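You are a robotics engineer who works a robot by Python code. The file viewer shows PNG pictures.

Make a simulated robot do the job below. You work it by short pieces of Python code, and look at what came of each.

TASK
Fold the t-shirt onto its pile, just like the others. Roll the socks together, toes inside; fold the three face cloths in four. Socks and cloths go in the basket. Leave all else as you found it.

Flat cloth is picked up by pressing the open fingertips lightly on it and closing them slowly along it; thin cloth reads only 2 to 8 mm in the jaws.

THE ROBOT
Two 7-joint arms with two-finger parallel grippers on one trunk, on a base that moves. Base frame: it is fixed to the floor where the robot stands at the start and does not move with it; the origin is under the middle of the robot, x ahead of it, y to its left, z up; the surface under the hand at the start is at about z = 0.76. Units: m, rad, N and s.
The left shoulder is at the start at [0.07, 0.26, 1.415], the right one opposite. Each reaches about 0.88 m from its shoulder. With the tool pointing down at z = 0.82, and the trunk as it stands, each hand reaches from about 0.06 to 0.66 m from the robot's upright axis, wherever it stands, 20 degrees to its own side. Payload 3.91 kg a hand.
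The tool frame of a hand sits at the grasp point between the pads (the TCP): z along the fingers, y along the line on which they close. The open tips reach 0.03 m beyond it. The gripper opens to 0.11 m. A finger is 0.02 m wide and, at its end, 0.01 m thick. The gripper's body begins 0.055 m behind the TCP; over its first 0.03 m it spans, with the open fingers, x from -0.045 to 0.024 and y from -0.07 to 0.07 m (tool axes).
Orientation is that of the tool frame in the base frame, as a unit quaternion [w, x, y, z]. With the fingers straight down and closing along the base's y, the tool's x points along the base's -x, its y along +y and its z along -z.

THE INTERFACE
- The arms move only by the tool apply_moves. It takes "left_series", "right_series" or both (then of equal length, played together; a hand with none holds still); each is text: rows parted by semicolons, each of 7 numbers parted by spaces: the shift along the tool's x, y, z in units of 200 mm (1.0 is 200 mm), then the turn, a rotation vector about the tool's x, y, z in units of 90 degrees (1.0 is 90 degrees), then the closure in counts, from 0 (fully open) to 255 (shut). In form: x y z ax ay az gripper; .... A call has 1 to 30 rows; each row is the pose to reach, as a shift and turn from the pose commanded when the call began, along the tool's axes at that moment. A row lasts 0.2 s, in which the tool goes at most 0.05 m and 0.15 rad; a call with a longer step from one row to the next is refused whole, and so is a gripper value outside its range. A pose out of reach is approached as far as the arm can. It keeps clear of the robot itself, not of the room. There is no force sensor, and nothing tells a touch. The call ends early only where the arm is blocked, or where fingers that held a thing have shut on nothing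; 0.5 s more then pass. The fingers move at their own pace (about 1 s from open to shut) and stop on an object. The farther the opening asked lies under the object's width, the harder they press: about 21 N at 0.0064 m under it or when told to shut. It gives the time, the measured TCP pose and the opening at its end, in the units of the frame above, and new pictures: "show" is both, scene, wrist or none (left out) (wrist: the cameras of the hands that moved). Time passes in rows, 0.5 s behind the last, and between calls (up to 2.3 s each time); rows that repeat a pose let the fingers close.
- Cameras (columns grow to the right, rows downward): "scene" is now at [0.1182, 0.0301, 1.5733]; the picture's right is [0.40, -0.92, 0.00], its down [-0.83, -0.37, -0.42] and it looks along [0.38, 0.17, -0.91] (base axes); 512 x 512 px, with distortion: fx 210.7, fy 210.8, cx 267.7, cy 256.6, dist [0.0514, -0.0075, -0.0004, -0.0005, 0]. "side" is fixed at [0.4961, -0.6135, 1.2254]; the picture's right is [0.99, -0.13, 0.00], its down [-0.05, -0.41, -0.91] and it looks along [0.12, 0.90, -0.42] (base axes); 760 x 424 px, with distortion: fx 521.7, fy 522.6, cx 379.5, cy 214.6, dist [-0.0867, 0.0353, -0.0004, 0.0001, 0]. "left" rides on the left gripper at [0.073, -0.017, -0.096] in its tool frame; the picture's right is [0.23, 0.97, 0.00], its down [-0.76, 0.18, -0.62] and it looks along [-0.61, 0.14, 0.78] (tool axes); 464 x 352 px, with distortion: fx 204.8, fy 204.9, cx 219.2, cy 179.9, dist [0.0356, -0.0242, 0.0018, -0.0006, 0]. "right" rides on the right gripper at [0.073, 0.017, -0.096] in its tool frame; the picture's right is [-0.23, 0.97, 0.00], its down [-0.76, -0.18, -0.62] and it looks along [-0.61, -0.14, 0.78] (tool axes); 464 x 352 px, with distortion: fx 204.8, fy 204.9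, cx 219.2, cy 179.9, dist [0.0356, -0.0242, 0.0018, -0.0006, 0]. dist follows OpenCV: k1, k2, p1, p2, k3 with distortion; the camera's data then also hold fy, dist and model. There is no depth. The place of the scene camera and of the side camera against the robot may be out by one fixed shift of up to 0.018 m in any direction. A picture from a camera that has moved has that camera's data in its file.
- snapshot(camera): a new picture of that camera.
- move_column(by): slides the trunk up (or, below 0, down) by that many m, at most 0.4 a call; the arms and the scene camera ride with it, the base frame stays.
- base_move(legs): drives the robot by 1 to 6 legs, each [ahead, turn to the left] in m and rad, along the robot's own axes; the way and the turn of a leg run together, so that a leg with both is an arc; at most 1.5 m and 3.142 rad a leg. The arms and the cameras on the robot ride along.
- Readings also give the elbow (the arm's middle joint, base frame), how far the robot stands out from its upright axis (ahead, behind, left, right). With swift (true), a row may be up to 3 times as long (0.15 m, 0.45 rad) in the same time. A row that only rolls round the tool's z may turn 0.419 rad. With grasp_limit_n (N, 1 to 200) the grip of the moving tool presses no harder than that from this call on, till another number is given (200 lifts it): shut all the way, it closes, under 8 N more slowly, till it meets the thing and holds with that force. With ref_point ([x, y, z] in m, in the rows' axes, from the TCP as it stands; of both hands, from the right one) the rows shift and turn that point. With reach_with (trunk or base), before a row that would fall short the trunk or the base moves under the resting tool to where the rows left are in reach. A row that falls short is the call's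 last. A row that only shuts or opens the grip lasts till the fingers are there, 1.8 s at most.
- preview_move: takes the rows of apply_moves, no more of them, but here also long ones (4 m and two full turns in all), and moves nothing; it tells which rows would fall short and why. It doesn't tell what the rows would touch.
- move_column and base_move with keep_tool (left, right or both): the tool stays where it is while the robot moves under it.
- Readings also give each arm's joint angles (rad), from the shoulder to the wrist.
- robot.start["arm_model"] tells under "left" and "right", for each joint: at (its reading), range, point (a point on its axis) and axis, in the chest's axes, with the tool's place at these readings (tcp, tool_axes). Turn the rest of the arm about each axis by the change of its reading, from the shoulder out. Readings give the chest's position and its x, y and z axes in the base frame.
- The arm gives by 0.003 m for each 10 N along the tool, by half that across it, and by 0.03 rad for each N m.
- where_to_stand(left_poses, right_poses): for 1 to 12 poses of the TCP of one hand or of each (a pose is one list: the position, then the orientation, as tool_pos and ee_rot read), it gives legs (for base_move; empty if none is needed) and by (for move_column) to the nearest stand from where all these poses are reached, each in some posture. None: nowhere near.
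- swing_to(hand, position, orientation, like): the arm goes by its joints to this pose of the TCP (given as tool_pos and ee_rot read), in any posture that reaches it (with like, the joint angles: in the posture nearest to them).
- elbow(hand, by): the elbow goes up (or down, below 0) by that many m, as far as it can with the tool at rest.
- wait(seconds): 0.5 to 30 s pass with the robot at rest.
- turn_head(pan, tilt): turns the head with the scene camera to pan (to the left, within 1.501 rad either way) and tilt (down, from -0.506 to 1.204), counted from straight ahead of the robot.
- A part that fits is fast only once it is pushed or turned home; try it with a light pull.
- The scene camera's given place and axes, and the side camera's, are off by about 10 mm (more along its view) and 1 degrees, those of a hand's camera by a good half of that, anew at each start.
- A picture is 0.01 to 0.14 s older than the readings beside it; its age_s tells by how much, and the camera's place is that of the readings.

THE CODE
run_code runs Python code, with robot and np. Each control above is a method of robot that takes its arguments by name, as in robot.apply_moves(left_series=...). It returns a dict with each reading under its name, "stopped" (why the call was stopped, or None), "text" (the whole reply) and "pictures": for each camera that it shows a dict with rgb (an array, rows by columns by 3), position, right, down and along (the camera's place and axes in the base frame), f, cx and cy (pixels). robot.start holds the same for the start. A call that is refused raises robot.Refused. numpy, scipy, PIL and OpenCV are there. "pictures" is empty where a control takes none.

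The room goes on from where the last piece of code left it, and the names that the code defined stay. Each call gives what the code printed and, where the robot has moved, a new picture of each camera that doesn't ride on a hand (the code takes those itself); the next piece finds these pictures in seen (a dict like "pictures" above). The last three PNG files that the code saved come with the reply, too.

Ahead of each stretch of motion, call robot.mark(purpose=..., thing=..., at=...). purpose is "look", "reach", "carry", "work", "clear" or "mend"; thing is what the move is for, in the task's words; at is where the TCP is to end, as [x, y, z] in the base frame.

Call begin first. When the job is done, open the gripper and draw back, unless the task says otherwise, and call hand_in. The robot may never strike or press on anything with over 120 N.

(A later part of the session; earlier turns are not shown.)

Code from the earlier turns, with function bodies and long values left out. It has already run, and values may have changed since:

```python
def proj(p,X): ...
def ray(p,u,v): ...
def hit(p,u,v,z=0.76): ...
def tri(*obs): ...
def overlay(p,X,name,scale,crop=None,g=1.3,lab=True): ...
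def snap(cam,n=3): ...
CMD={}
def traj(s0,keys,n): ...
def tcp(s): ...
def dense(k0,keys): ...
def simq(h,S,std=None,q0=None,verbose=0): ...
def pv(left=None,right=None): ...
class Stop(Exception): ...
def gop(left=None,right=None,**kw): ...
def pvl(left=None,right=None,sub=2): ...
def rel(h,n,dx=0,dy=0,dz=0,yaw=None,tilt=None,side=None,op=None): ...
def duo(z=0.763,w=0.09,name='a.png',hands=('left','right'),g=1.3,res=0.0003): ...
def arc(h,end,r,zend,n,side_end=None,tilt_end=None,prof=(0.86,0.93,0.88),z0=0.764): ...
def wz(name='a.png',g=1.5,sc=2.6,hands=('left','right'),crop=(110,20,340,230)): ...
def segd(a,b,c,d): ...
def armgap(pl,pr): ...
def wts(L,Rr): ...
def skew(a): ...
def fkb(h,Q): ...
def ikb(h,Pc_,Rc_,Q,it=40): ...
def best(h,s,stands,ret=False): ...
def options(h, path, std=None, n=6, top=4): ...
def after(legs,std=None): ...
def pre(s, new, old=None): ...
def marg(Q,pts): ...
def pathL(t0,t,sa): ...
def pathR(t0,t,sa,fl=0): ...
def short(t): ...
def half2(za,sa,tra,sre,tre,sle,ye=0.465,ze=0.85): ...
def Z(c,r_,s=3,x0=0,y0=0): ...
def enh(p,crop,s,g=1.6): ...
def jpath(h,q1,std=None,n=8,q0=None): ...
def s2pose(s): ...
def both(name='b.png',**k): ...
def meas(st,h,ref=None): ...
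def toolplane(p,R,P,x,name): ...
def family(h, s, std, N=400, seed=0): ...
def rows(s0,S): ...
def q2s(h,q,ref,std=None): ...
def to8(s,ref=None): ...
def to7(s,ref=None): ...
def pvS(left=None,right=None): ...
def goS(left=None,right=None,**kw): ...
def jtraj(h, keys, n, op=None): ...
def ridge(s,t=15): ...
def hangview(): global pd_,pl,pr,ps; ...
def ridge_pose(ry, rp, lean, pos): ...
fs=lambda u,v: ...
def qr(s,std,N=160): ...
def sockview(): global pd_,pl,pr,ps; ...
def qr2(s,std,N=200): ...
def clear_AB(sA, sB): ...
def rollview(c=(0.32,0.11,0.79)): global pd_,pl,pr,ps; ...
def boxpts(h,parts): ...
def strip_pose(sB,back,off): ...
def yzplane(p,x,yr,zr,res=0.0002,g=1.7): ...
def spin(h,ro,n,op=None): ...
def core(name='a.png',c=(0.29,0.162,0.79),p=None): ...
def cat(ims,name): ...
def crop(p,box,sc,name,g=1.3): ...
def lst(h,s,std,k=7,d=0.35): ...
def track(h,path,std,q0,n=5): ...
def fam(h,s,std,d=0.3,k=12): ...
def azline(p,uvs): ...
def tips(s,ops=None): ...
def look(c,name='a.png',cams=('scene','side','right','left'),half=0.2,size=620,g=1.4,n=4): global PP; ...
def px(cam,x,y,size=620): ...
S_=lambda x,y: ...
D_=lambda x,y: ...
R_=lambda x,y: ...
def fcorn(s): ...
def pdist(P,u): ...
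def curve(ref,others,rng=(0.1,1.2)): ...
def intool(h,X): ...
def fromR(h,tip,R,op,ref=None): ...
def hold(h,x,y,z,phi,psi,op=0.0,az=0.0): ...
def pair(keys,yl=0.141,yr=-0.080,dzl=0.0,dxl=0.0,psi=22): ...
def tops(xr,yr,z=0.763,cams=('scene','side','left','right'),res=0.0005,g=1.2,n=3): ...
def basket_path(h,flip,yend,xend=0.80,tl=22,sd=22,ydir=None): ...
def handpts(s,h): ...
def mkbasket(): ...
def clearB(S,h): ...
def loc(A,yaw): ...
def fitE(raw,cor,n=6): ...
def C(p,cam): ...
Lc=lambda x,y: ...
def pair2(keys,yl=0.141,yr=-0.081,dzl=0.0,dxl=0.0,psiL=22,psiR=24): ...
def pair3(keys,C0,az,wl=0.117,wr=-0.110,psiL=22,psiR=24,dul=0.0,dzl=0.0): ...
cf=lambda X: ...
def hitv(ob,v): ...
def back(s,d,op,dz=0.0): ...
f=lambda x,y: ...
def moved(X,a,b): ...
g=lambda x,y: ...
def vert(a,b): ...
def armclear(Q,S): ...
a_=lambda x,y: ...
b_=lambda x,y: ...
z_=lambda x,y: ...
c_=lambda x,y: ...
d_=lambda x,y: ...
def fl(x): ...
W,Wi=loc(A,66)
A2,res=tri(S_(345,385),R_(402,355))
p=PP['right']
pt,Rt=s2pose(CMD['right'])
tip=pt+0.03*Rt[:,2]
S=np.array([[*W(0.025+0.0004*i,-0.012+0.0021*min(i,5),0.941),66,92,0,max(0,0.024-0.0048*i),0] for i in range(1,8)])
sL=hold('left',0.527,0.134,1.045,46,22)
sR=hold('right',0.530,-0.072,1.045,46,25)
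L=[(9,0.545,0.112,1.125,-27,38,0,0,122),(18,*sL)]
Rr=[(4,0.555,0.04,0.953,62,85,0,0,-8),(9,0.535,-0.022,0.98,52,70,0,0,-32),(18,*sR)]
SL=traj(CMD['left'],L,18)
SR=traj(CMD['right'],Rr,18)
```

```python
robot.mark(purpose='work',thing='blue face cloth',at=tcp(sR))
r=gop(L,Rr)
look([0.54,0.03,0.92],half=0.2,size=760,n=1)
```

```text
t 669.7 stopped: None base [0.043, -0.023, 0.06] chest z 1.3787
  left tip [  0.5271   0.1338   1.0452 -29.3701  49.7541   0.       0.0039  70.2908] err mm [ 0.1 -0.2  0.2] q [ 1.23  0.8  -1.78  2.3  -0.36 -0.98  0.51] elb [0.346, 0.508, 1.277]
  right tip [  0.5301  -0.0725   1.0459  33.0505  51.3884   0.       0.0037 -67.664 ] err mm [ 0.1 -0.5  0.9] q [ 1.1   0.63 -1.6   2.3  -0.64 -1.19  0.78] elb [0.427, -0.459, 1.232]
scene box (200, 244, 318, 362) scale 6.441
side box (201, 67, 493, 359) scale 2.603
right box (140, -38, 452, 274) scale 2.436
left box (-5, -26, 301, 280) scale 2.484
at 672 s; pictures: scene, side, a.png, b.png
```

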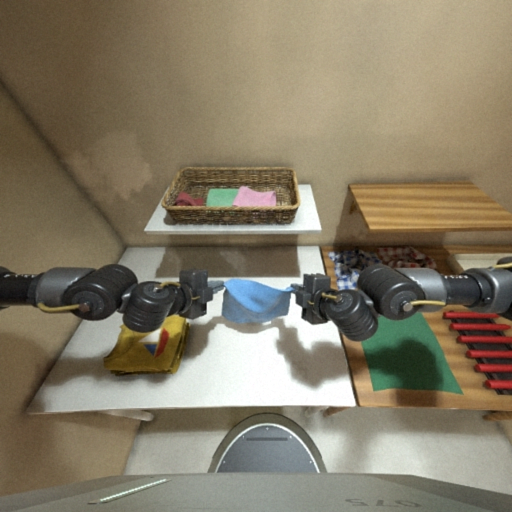

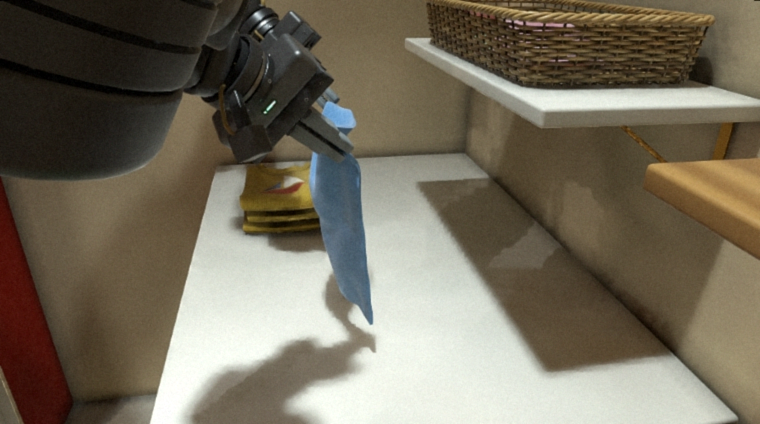

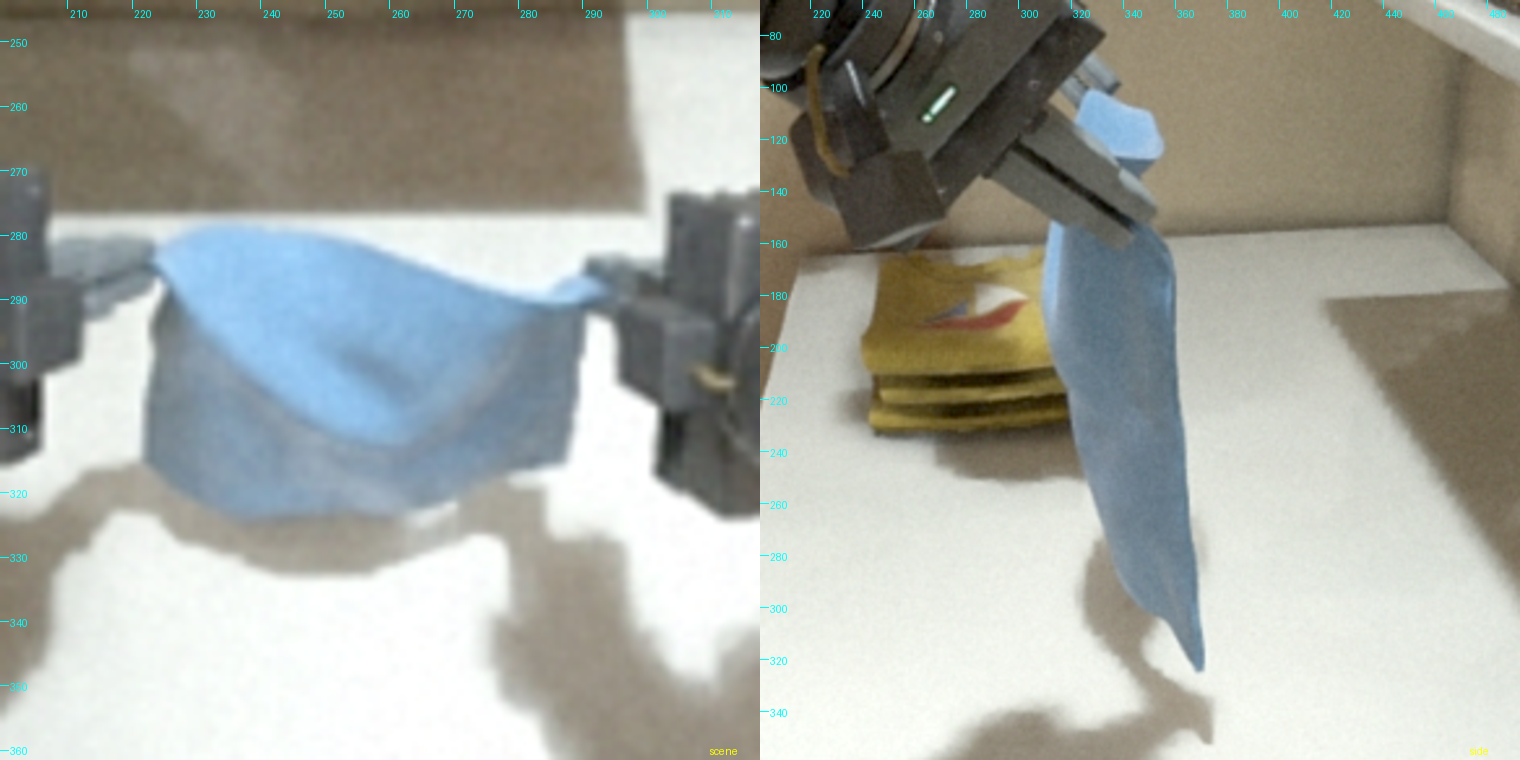

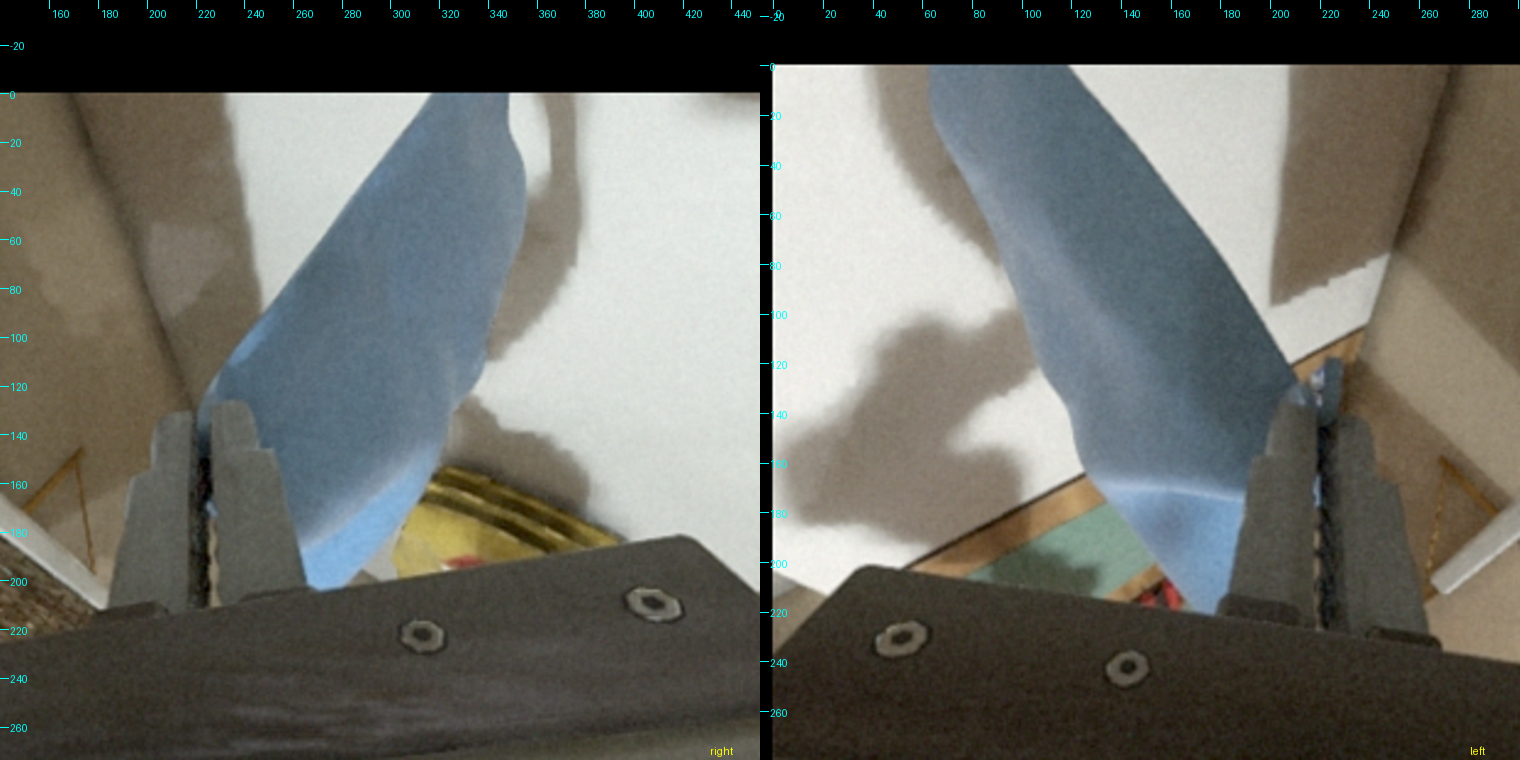

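```python
BR,res=tri(S_(568,460),D_(1200,670));print('BR',BR,res)
for z in(0.79,0.80,0.81,0.82): X=hit(*S_(146,462),z);print('BL',X,np.linalg.norm(X-BR),proj(PP['right'],X),proj(PP['side'],X))
Hc=Lc(1332,360);pt,Rt=s2pose(CMD['left']);d=ray(*Hc);o_=np.array(Hc[0]['position']);H=o_+d*((pt+Rt[:,1]*0.003-o_)@Rt[:,1])/(d@Rt[:,1]);print('H',H,intool('left',H))
cat([overlay(snap('side',4),None,None,8,(300,80,380,175),1.3),overlay(snap('left',4),None,None,8,(175,100,255,195),1.4)],'a.png')
overlay(snap('scene',8),None,'b.png',14,(205,270,305,330),1.1);
```

```text
BR [ 0.558  -0.0712  0.809 ] [array([-0.1, -0.3]), array([-0.7,  0.5])]
BL [0.5526 0.1817 0.79  ] 0.2536857429219572 [[317.8899 123.8713]] [[350.0882 244.219 ]]
BL [0.548  0.1791 0.8   ] 0.2506943123610103 [[317.6638 127.3   ]] [[347.391  239.9703]]
BL [0.5433 0.1766 0.81  ] 0.2481836414729662 [[317.4315 130.8326]] [[344.651 235.653]]
BL [0.5387 0.174  0.82  ] 0.24616844049498193 [[317.1928 134.474 ]] [[341.8674 231.2655]]
H [0.56   0.1226 1.0173] [0.0055 0.003  0.044 ]
at 673 s; pictures: a.png, b.png
```

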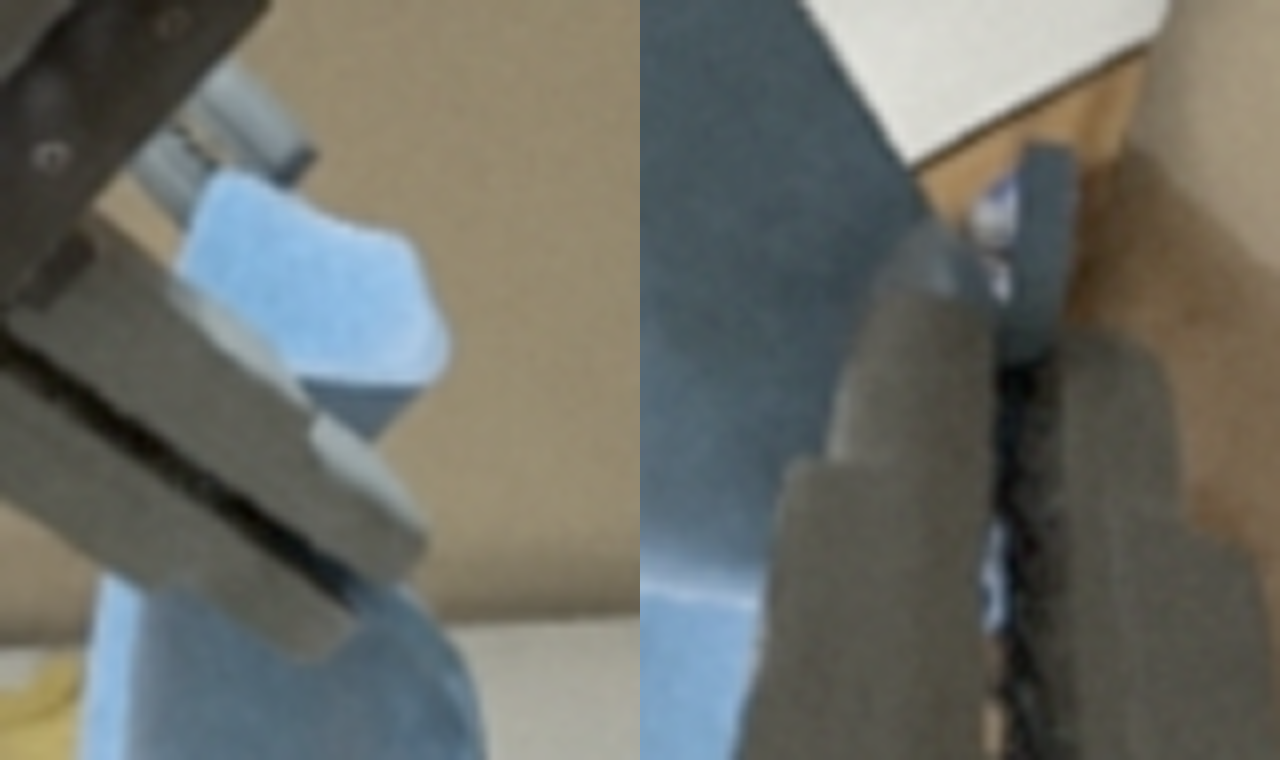

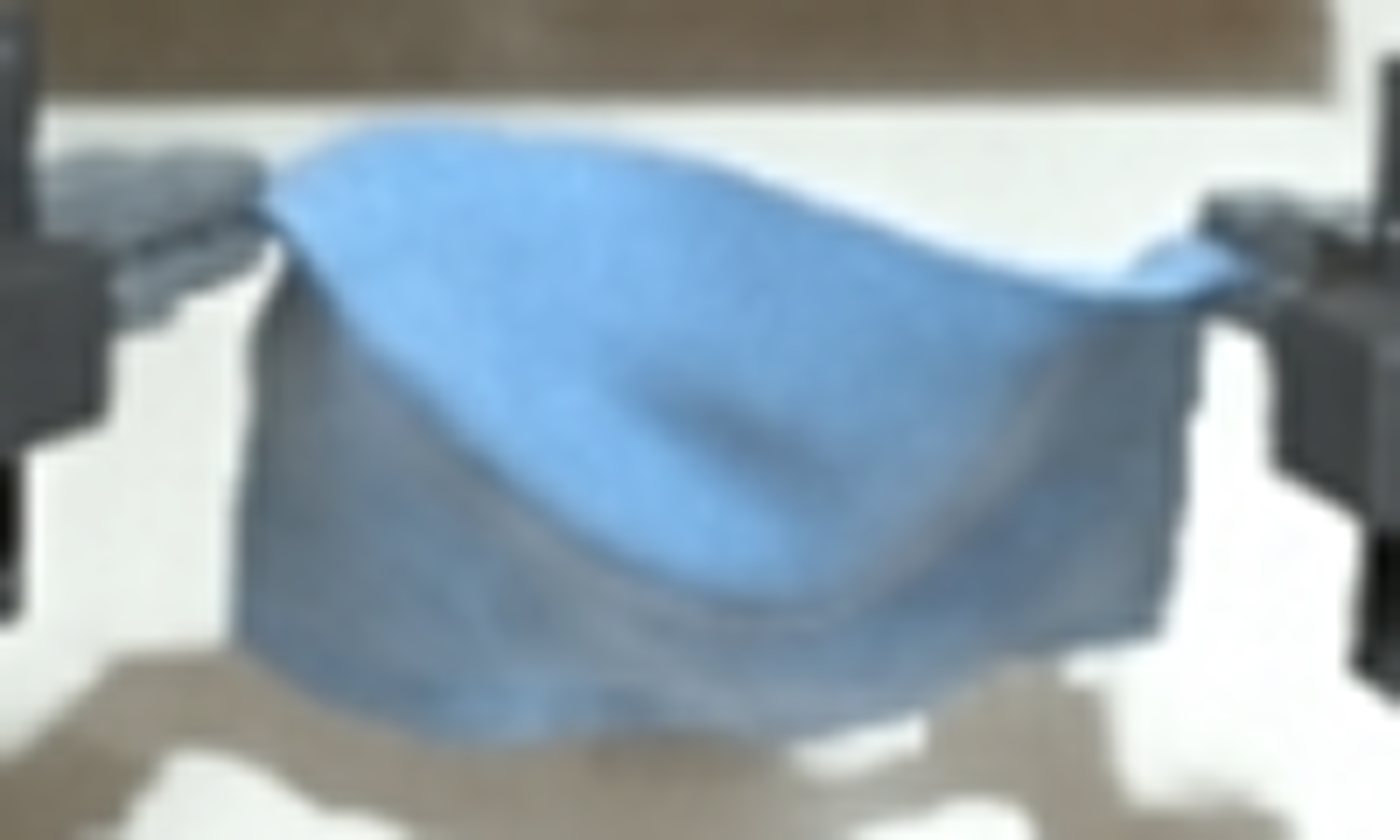

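```python
sL=hold('left',0.51,0.143,1.005,44,22);sR=hold('right',0.512,-0.082,1.028,44,25)
r=gop([(6,*sL)],[(6,*sR)])
look([0.53,0.03,0.90],half=0.2,size=760,n=1)
```

```text
t 674.7 stopped: None base [0.043, -0.023, 0.06] chest z 1.3793
  left tip [  0.5098   0.143    1.0052 -29.9941  48.3618   0.       0.0039  69.0759] err mm [-0.2 -0.   0.2] q [ 1.08  0.84 -1.79  2.26 -0.15 -0.96  0.27] elb [0.319, 0.518, 1.244]
  right tip [  0.5125  -0.0817   1.028   33.7406  49.4365   0.       0.0037 -66.5352] err mm [ 0.5  0.3 -0. ] q [ 1.01  0.67 -1.58  2.32 -0.55 -1.19  0.65] elb [0.408, -0.472, 1.212]
scene box (201, 250, 317, 366) scale 6.552
side box (195, 82, 485, 372) scale 2.621
right box (140, -29, 436, 267) scale 2.568
left box (15, -11, 313, 287) scale 2.55
at 677 s; pictures: scene, side, a.png, b.png
```

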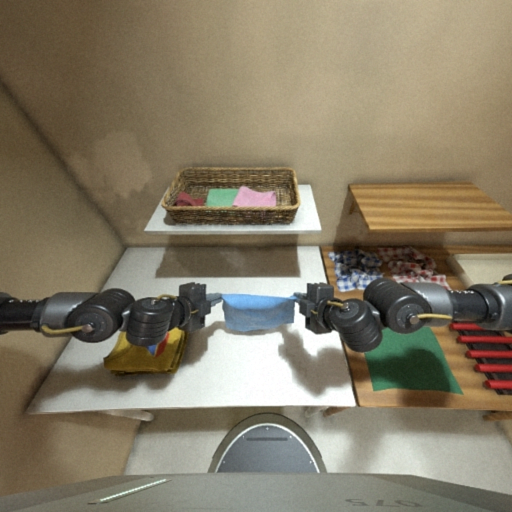

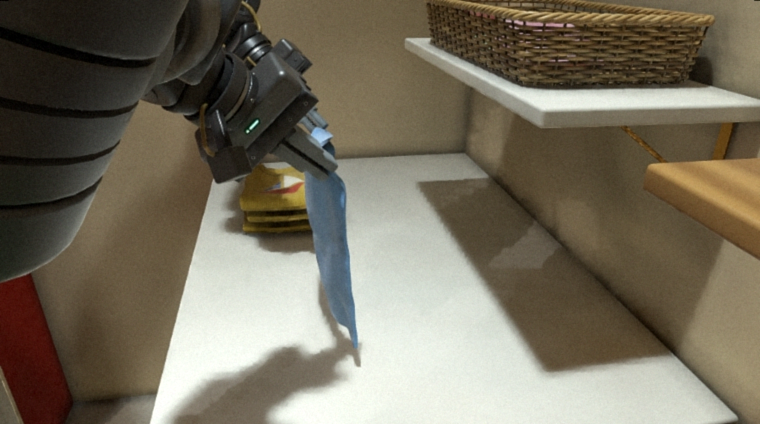

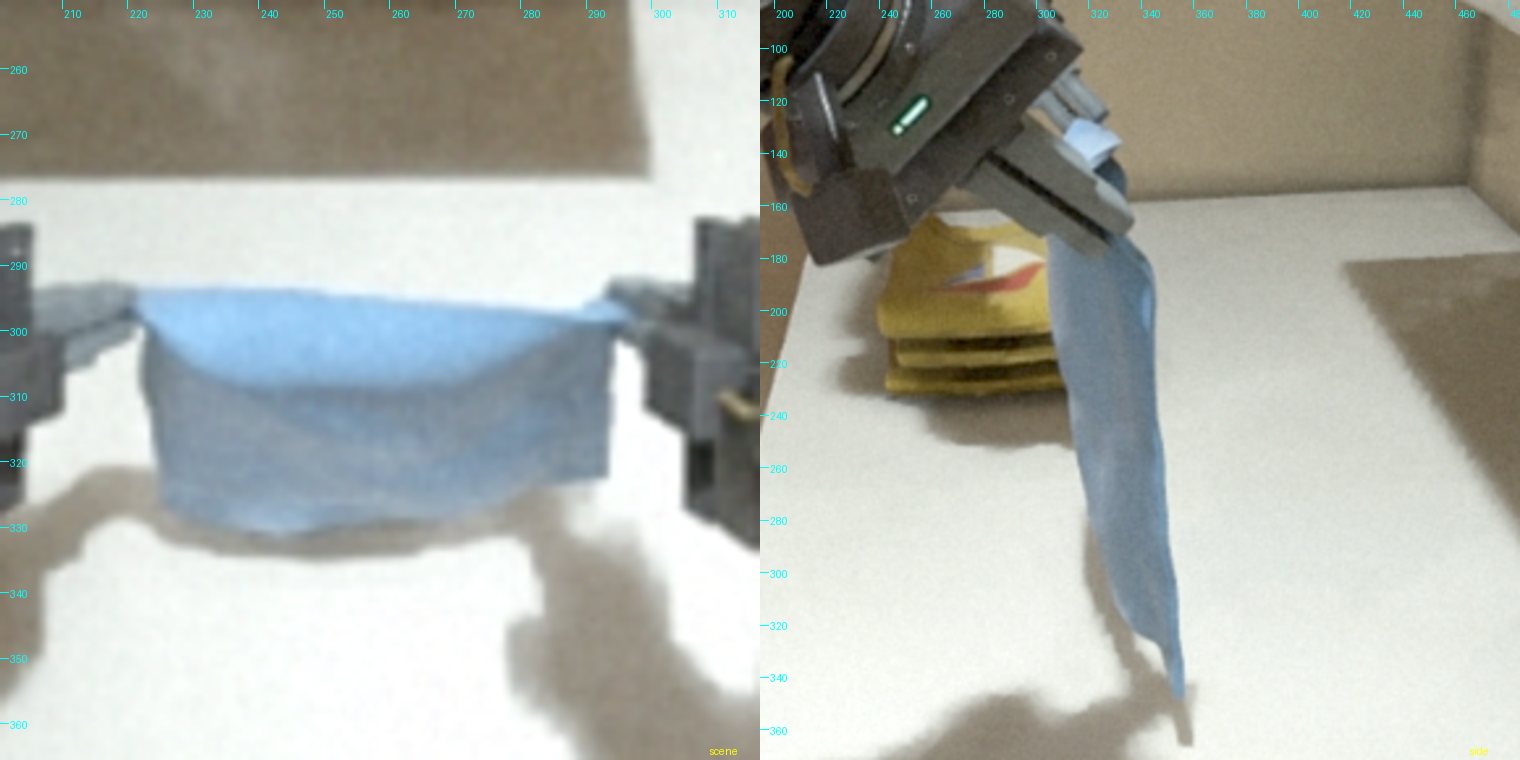

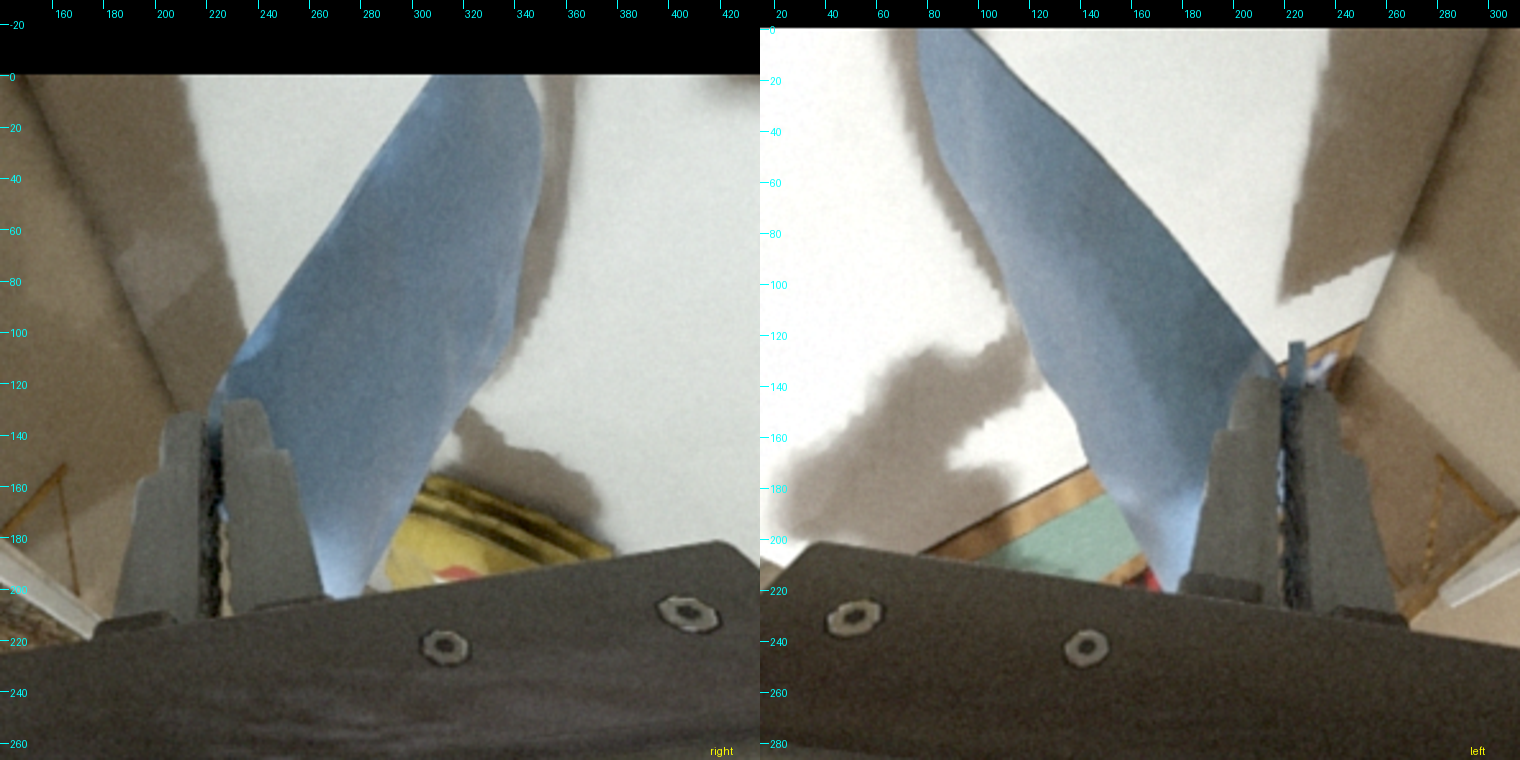

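```python
BR,res=tri(S_(608,478),D_(1179,697));print('BR',BR,res)
for z in(0.775,0.785,0.795): X=hit(*S_(163,500),z);print('BL',X,np.linalg.norm(X-BR),proj(PP['right'],X),proj(PP['side'],X))
sd=[D_(1179,697),D_(1163,648),D_(1135,628),D_(1115,600),D_(1100,555),D_(1088,500),D_(1078,450)]
curve([S_(530,487),S_(450,517),S_(350,525),S_(280,535),S_(220,528)],[sd]);
```

```text
BR [ 0.5366 -0.0935  0.7914] [array([-0.1, -0.1]), array([-0.3,  0.2])]
BL [0.5177 0.1649 0.775 ] 0.25963086994939666 [[321.7838 124.7922]] [[330.6703 257.7737]]
BL [0.5136 0.1626 0.785 ] 0.2572110154198645 [[321.5339 128.2947]] [[328.0878 253.4838]]
BL [0.5095 0.1602 0.795 ] 0.2552474766294963 [[321.2774 131.9007]] [[325.4658 249.1261]]
   [ 0.5019 -0.0462  0.8526] res mm 0.0
   [ 0.5135 -0.0032  0.7795] res mm 0.0
   [0.5016 0.0529 0.7907] res mm 0.0
   [0.5001 0.0939 0.7755] res mm 0.0
   [0.495  0.1253 0.7949] res mm 0.0
at 677 s; pictures: none, as the robot has not moved
```

```python
L,Rr=pair2([(3,0.503,1.003,44),(6,0.545,0.992,43),(9,0.592,0.970,41),(12,0.628,0.932,38)],yl=0.146,yr=-0.082,dzl=-0.023,dxl=-0.002)
robot.mark(purpose='work',thing='blue face cloth',at=tcp(hold('right',0.66,-0.081,0.875,32,24)))
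r=gop(L,Rr)
tops((0.46,0.74),(-0.16,0.22),cams=('scene','side','left','right'))
```

```text
t 679.6 stopped: None base [0.043, -0.023, 0.06] chest z 1.3796
  left tip [  0.6263   0.1458   0.9092 -33.0183  43.2762   0.       0.0039  64.4823] err mm [ 0.3 -0.2  0.2] q [ 1.07  0.64 -1.75  1.67 -0.26 -0.53  0.35] elb [0.363, 0.46, 1.221]
  right tip [  0.6283  -0.0822   0.9318  35.6938  43.9742   0.       0.0036 -62.8757] err mm [ 0.3 -0.2 -0.2] q [ 0.91  0.59 -1.46  1.76 -0.42 -0.75  0.36] elb [0.402, -0.447, 1.179]
at 681 s; pictures: scene, side, a.png, b.png
```

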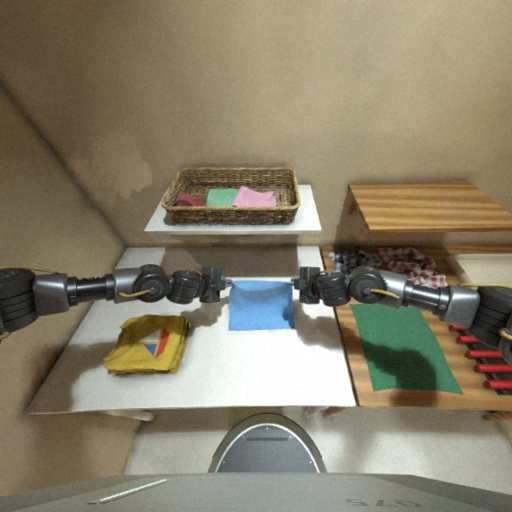

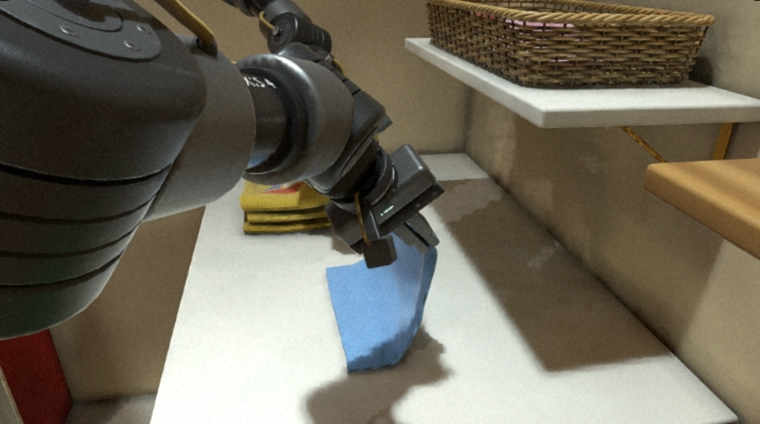

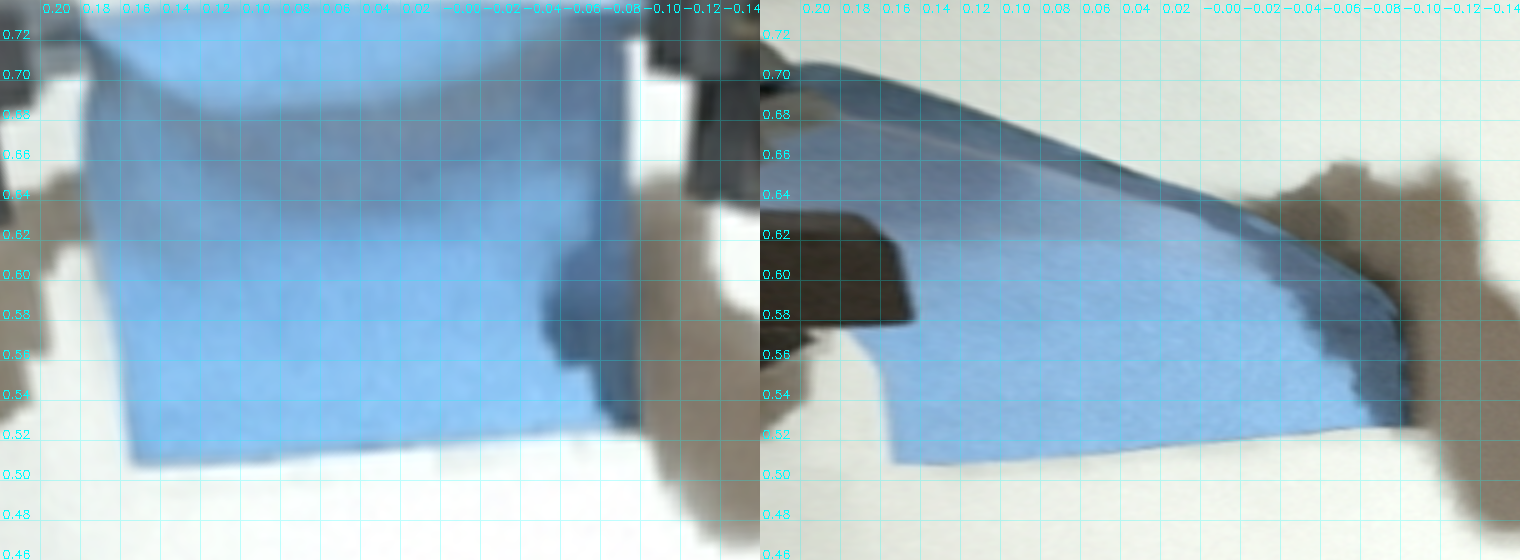

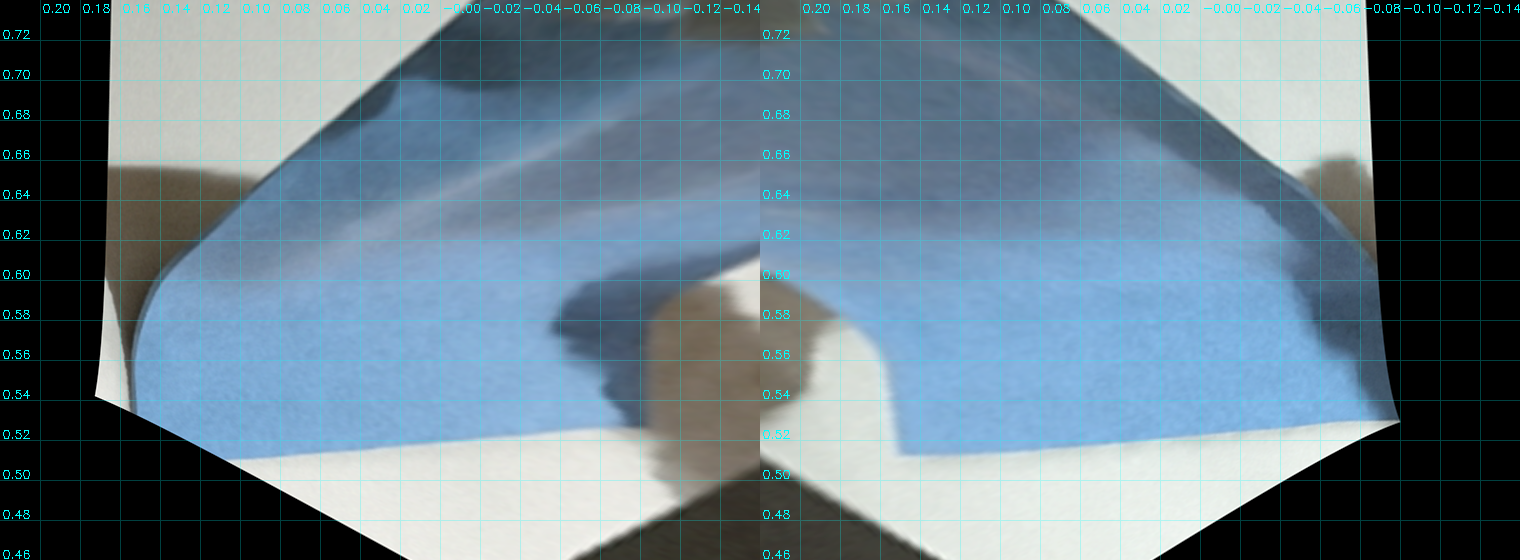

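```python
C0=(0.5175,0.0245);AZ=4.2
u_=np.array([np.cos(np.radians(AZ)),np.sin(np.radians(AZ)),0]);v_=np.array([-u_[1],u_[0],0])
def hh(h,n,d,z,phi,w,op=0.0):
    X=np.r_[C0,0]+u_*d+v_*w;return (n,*hold(h,X[0],X[1],z,phi,22 if h=='left' else 24,op,AZ))
L=[hh('left',4,0.138,0.862,33,0.116),hh('left',7,0.142,0.833,31,0.117),hh('left',10,0.126,0.814,30,0.117),hh('left',14,0.088,0.792,30,0.117),hh('left',18,0.054,0.779,30,0.117)]
Rr=[hh('right',4,0.138,0.882,33,-0.114),hh('right',7,0.142,0.850,31,-0.115),hh('right',10,0.121,0.826,30,-0.115),hh('right',14,0.076,0.797,30,-0.115),hh('right',18,0.038,0.779,30,-0.115)]
print(pv(L,Rr));SR=traj(CMD['right'],Rr,18);SL=traj(CMD['left'],L,18);print(np.round(np.linalg.norm(SL[:,:3]-SR[:,:3],axis=1),3))
r=goS(SL[:7],SR[:7]);tops((0.46,0.74),(-0.16,0.22),cams=('scene','side'))
```

```text
every row is in reach
[0.229 0.23  0.23  0.231 0.232 0.232 0.233 0.233 0.232 0.232 0.232 0.232 0.232 0.232 0.232 0.232 0.233 0.233]
t 682.3 stopped: None base [0.043, -0.023, 0.06] chest z 1.3794
  left tip [  0.6507   0.152    0.8331 -33.9392  37.4588   0.       0.0039  58.029 ] err mm [0.2 0.4 0.1] q [ 1.01  0.5  -1.74  1.33 -0.3  -0.36  0.41] elb [0.376, 0.415, 1.19]
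  right tip [  0.6672  -0.0798   0.8497  45.145   38.4725   0.       0.0036 -55.9432] err mm [-0.4  0.  -0.3] q [ 0.9   0.45 -1.46  1.32 -0.45 -0.4   0.26] elb [0.414, -0.399, 1.161]
at 682 s; pictures: scene, side, a.png
```

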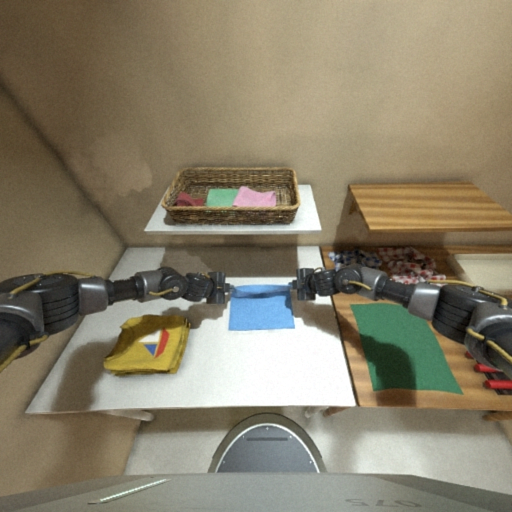

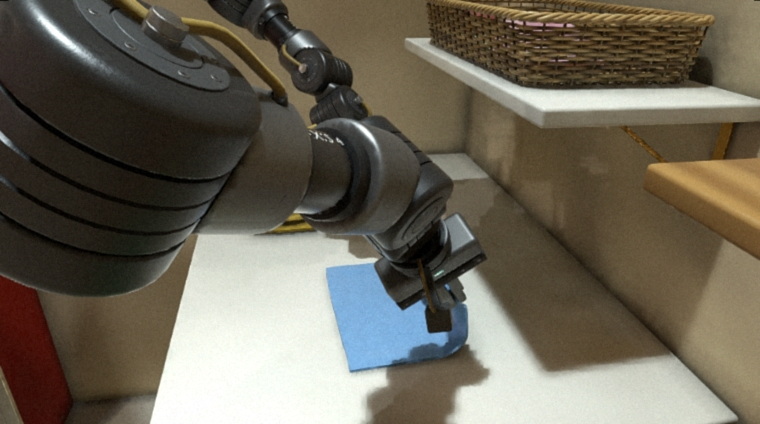

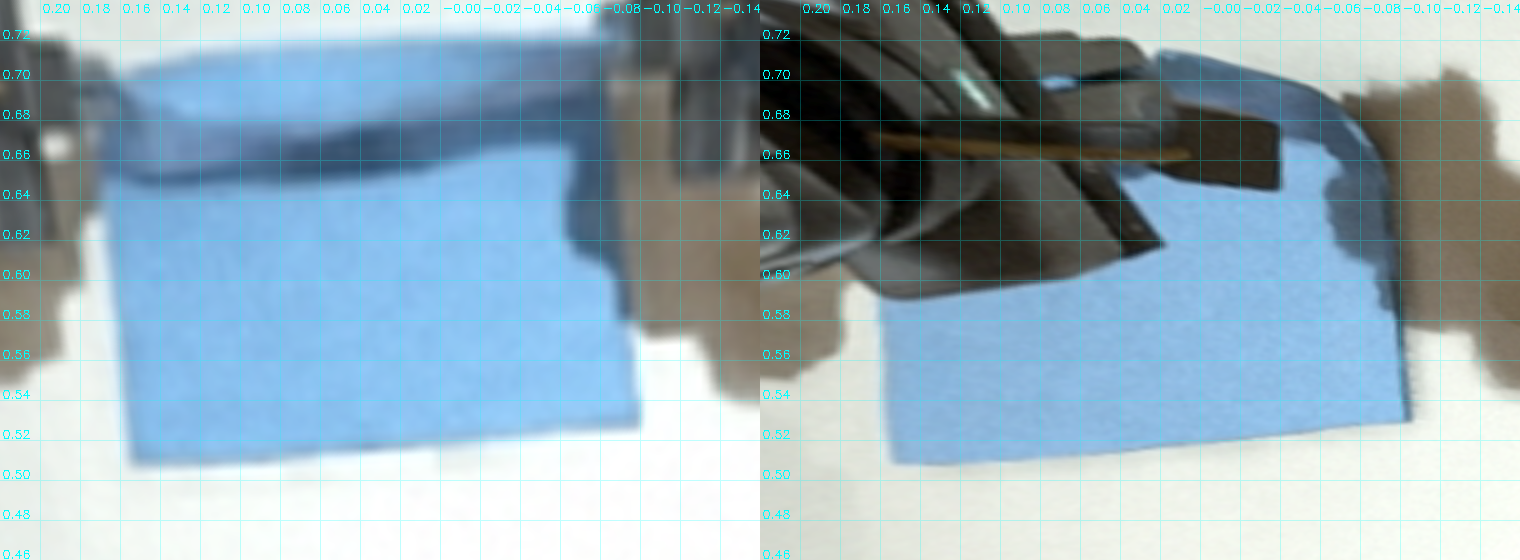

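```python
robot.mark(purpose='work',thing='blue face cloth',at=tcp(SR[-1]))
r=goS(SL[7:],SR[7:])
look([0.585,0.03,0.775],half=0.14,size=760,n=3)
```

```text
t 685.1 stopped: None base [0.043, -0.023, 0.06] chest z 1.3789
  left tip [  0.5625   0.1448   0.7795 -35.1293  36.6772   0.       0.0039  56.749 ] err mm [-0.3 -0.4  0.5] q [ 0.86  0.55 -1.81  1.46 -0.13 -0.48  0.34] elb [0.338, 0.429, 1.154]
  right tip [  0.5639  -0.0877   0.779   45.978   37.8058   0.       0.0036 -54.8296] err mm [ 0.1 -0.3 -0. ] q [ 0.7   0.52 -1.56  1.46 -0.21 -0.51  0.16] elb [0.361, -0.424, 1.117]
scene box (227, 276, 295, 344) scale 11.176
side box (286, 207, 472, 393) scale 4.086
right box (110, 80, 334, 304) scale 3.393
left box (93, 87, 323, 317) scale 3.304
at 685 s; pictures: scene, side, a.png, b.png
```

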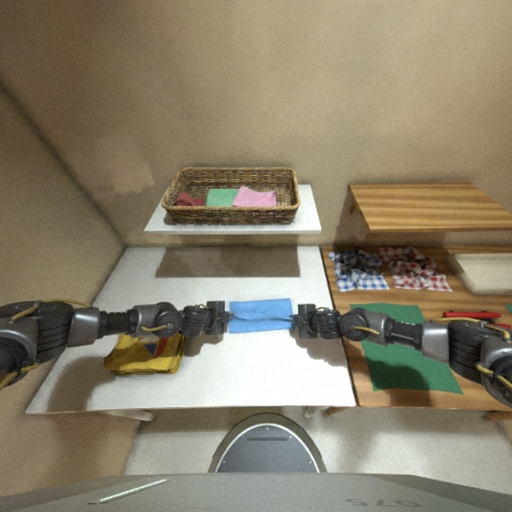

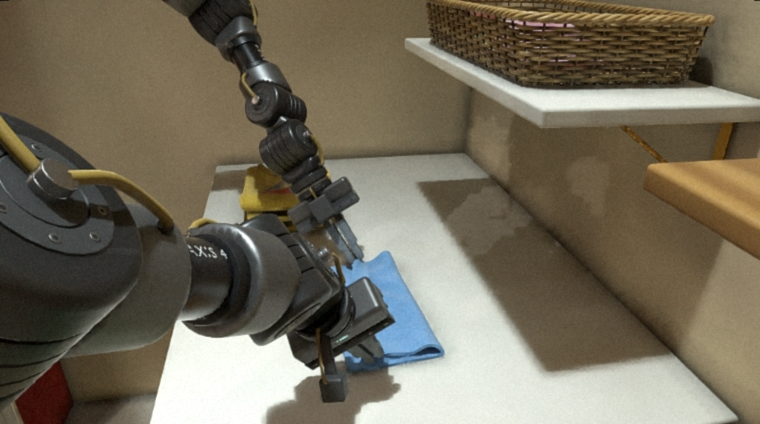

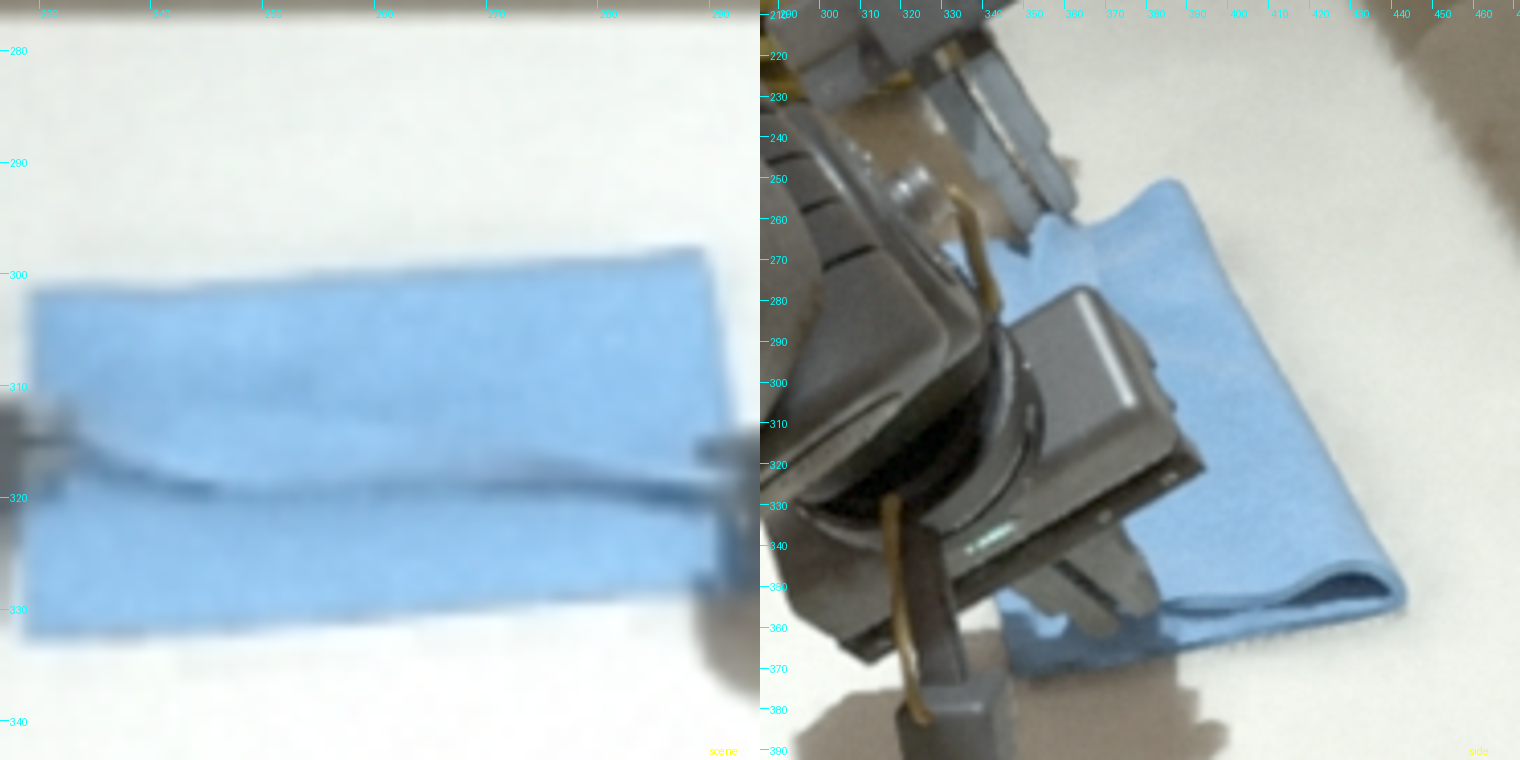

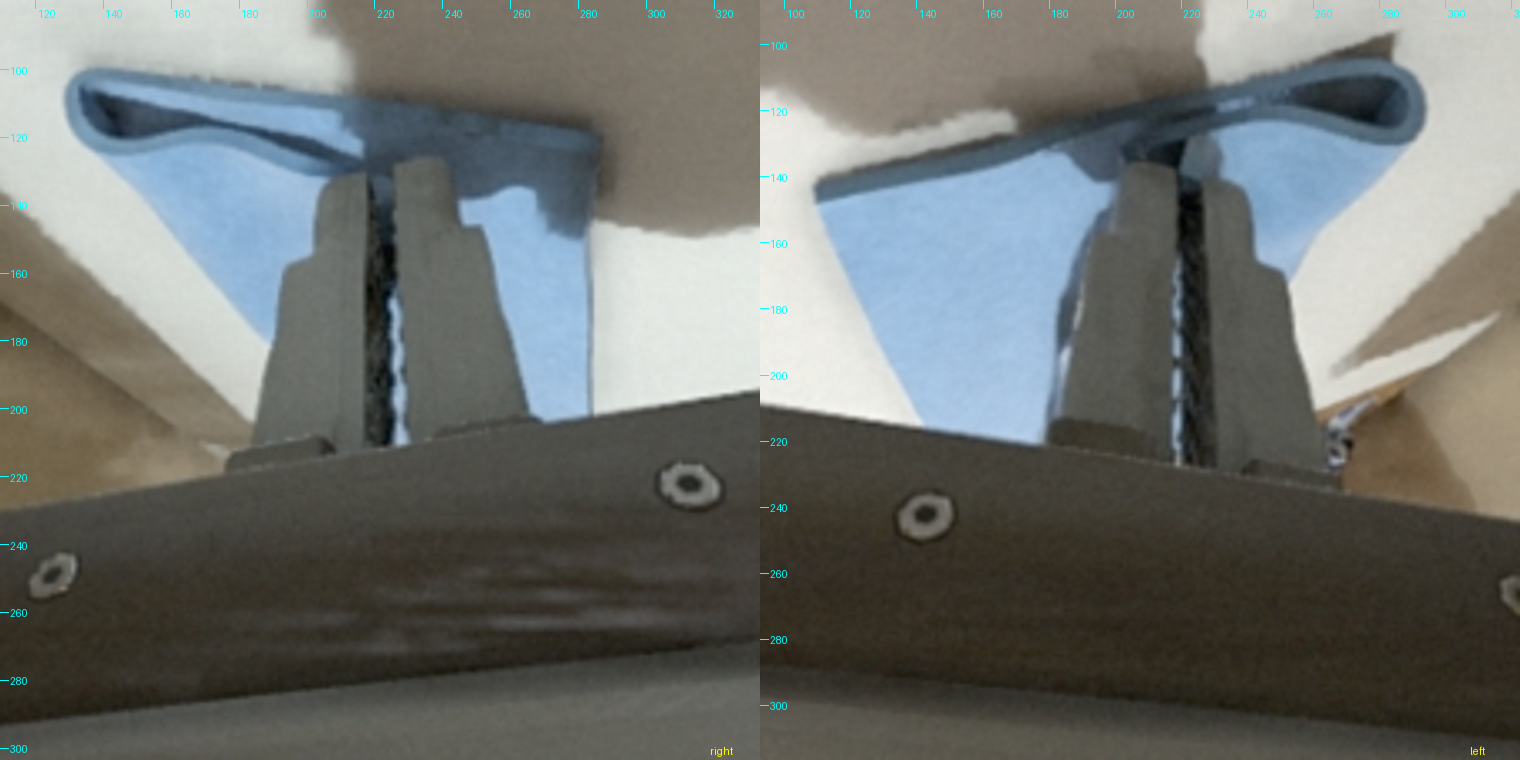

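```python
print('NR',cf(hit(*R_(596,145),0.7625)),'NL',cf(hit(*Lc(817,190),0.7625)))
P=[(596,145,-0.128),(450,122,-0.128),(300,98,-0.128),(150,80,-0.128),(88,78,-0.128),(73,100,-0.128),(92,135,-0.128),(125,146,-0.127),(190,135,-0.126),(260,150,-0.124),(320,167,-0.121),(365,175,-0.119)]
Xs=np.array([hitv(R_(x,y),v) for x,y,v in P]);print(np.array([cf(x) for x in Xs]));dl=np.linalg.norm(np.diff(Xs,axis=0),axis=1);print('right bottom',dl[:4].sum(),'top',dl[4:].sum())
P=[(817,190,0.128),(980,158,0.128),(1100,125,0.128),(1250,92,0.128),(1370,66,0.128),(1405,78,0.128),(1418,108,0.128),(1395,135,0.128),(1340,125,0.128),(1270,112,0.128),(1180,127,0.127),(1130,148,0.126)]
Xl=np.array([hitv(Lc(x,y),v) for x,y,v in P]);print(np.array([cf(x) for x in Xl]));dl=np.linalg.norm(np.diff(Xl,axis=0),axis=1);print('left bottom',dl[:5].sum(),'top',dl[5:].sum())
print('fold mid',[cf(hit(*S_(x,y),0.770)) for x,y in((160,290),(400,272),(600,256))],'held edge mid',[cf(hit(*S_(x,y),0.772)) for x,y in((200,487),(400,485),(560,478))])
print(cf(CMD['left'][:3]),cf(CMD['right'][:3]))
```

```text
NR [ 0.0032 -0.1287  0.7625] NL [-0.0105  0.1245  0.7625]
[[ 0.0033 -0.128   0.7619]
 [ 0.0308 -0.128   0.7626]
 [ 0.064  -0.128   0.7634]
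 [ 0.1023 -0.128   0.7663]
 [ 0.1189 -0.128   0.7691]
 [ 0.1185 -0.128   0.776 ]
 [ 0.107  -0.128   0.7839]
 [ 0.0981 -0.127   0.784 ]
 [ 0.0855 -0.126   0.7769]
 [ 0.0692 -0.124   0.7753]
 [ 0.0562 -0.121   0.7741]
 [ 0.047  -0.119   0.7722]]
right bottom 0.11592675538518529 top 0.08382416346552314
[[-0.0102  0.128   0.7654]
 [ 0.0167  0.128   0.7653]
 [ 0.0408  0.128   0.763 ]
 [ 0.0759  0.128   0.7619]
 [ 0.1091  0.128   0.7611]
 [ 0.116   0.128   0.7665]
 [ 0.1136  0.128   0.7755]
 [ 0.1031  0.128   0.7811]
 [ 0.0917  0.128   0.7753]
 [ 0.0776  0.128   0.7681]
 [ 0.057   0.127   0.7665]
 [ 0.0453  0.126   0.7683]]
left bottom 0.12823255086641272 top 0.08235306824753738
fold mid [array([0.1152, 0.0882, 0.77  ]), array([ 0.1203, -0.0017,  0.77  ]), array([ 0.1252, -0.0775,  0.77  ])] held edge mid [array([0.0365, 0.0689, 0.772 ]), array([ 0.0353, -0.0014,  0.772 ]), array([ 0.0365, -0.0578,  0.772 ])]
[0.054 0.117 0.779] [ 0.038 -0.115  0.779]
at 685 s; pictures: none, as the robot has not moved
```

```python
L=[hh('left',3,0.048,0.779,31,0.117)];Rr=[hh('right',3,0.021,0.778,31,-0.116)]
r=gop(L,Rr)
l0,r0=CMD['left'].copy(),CMD['right'].copy()
lb=back(l0,0.035,0.02);lb[:3]-=u_*0.008
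L=[(2,*back(l0,0.001,0.016,0.003)),(5,*lb),(9,0.525,0.152,0.84,-27,32,0,0.032,84)]
Rr=[(2,*back(r0,0.001,0.016,0.002)),(5,*back(r0,0.035,0.02)),(9,0.505,-0.13,0.85,44,38,0,0.02,-56)]
robot.mark(purpose='clear',thing='blue face cloth',at=tcp(L[-1][1:]))
r=gop(L,Rr)
tops((0.46,0.74),(-0.16,0.22),z=0.766,cams=('scene','side','left','right'))
```

```text
t 686.1 stopped: None base [0.043, -0.023, 0.06] chest z 1.3789
  left tip [  0.5571   0.1444   0.7795 -33.5087  37.3732   0.       0.0039  58.3725] err mm [ 0.3 -0.3  0.5] q [ 0.85  0.56 -1.82  1.49 -0.09 -0.51  0.31] elb [0.333, 0.431, 1.151]
  right tip [  0.5474  -0.0897   0.7777  45.2713  38.4385   0.       0.0037 -55.7232] err mm [ 0.5 -0.1 -0.3] q [ 0.68  0.54 -1.57  1.51 -0.15 -0.54  0.12] elb [0.35, -0.432, 1.113]
t 688.6 stopped: None base [0.043, -0.023, 0.06] chest z 1.3797
  left tip [  0.5249   0.1527   0.8401 -27.1381  32.0424   0.       0.0328  83.7958] err mm [-0.1  0.7  0.1] q [ 1.01  0.62 -1.89  1.79 -0.33 -0.76  0.22] elb [0.355, 0.453, 1.199]
  right tip [  0.5053  -0.1297   0.8498  43.5477  38.0569   0.       0.0196 -56.5774] err mm [ 0.3  0.3 -0.2] q [ 0.7   0.74 -1.56  1.89 -0.2  -0.73  0.19] elb [0.335, -0.497, 1.149]
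at 689 s; pictures: scene, side, a.png, b.png
```

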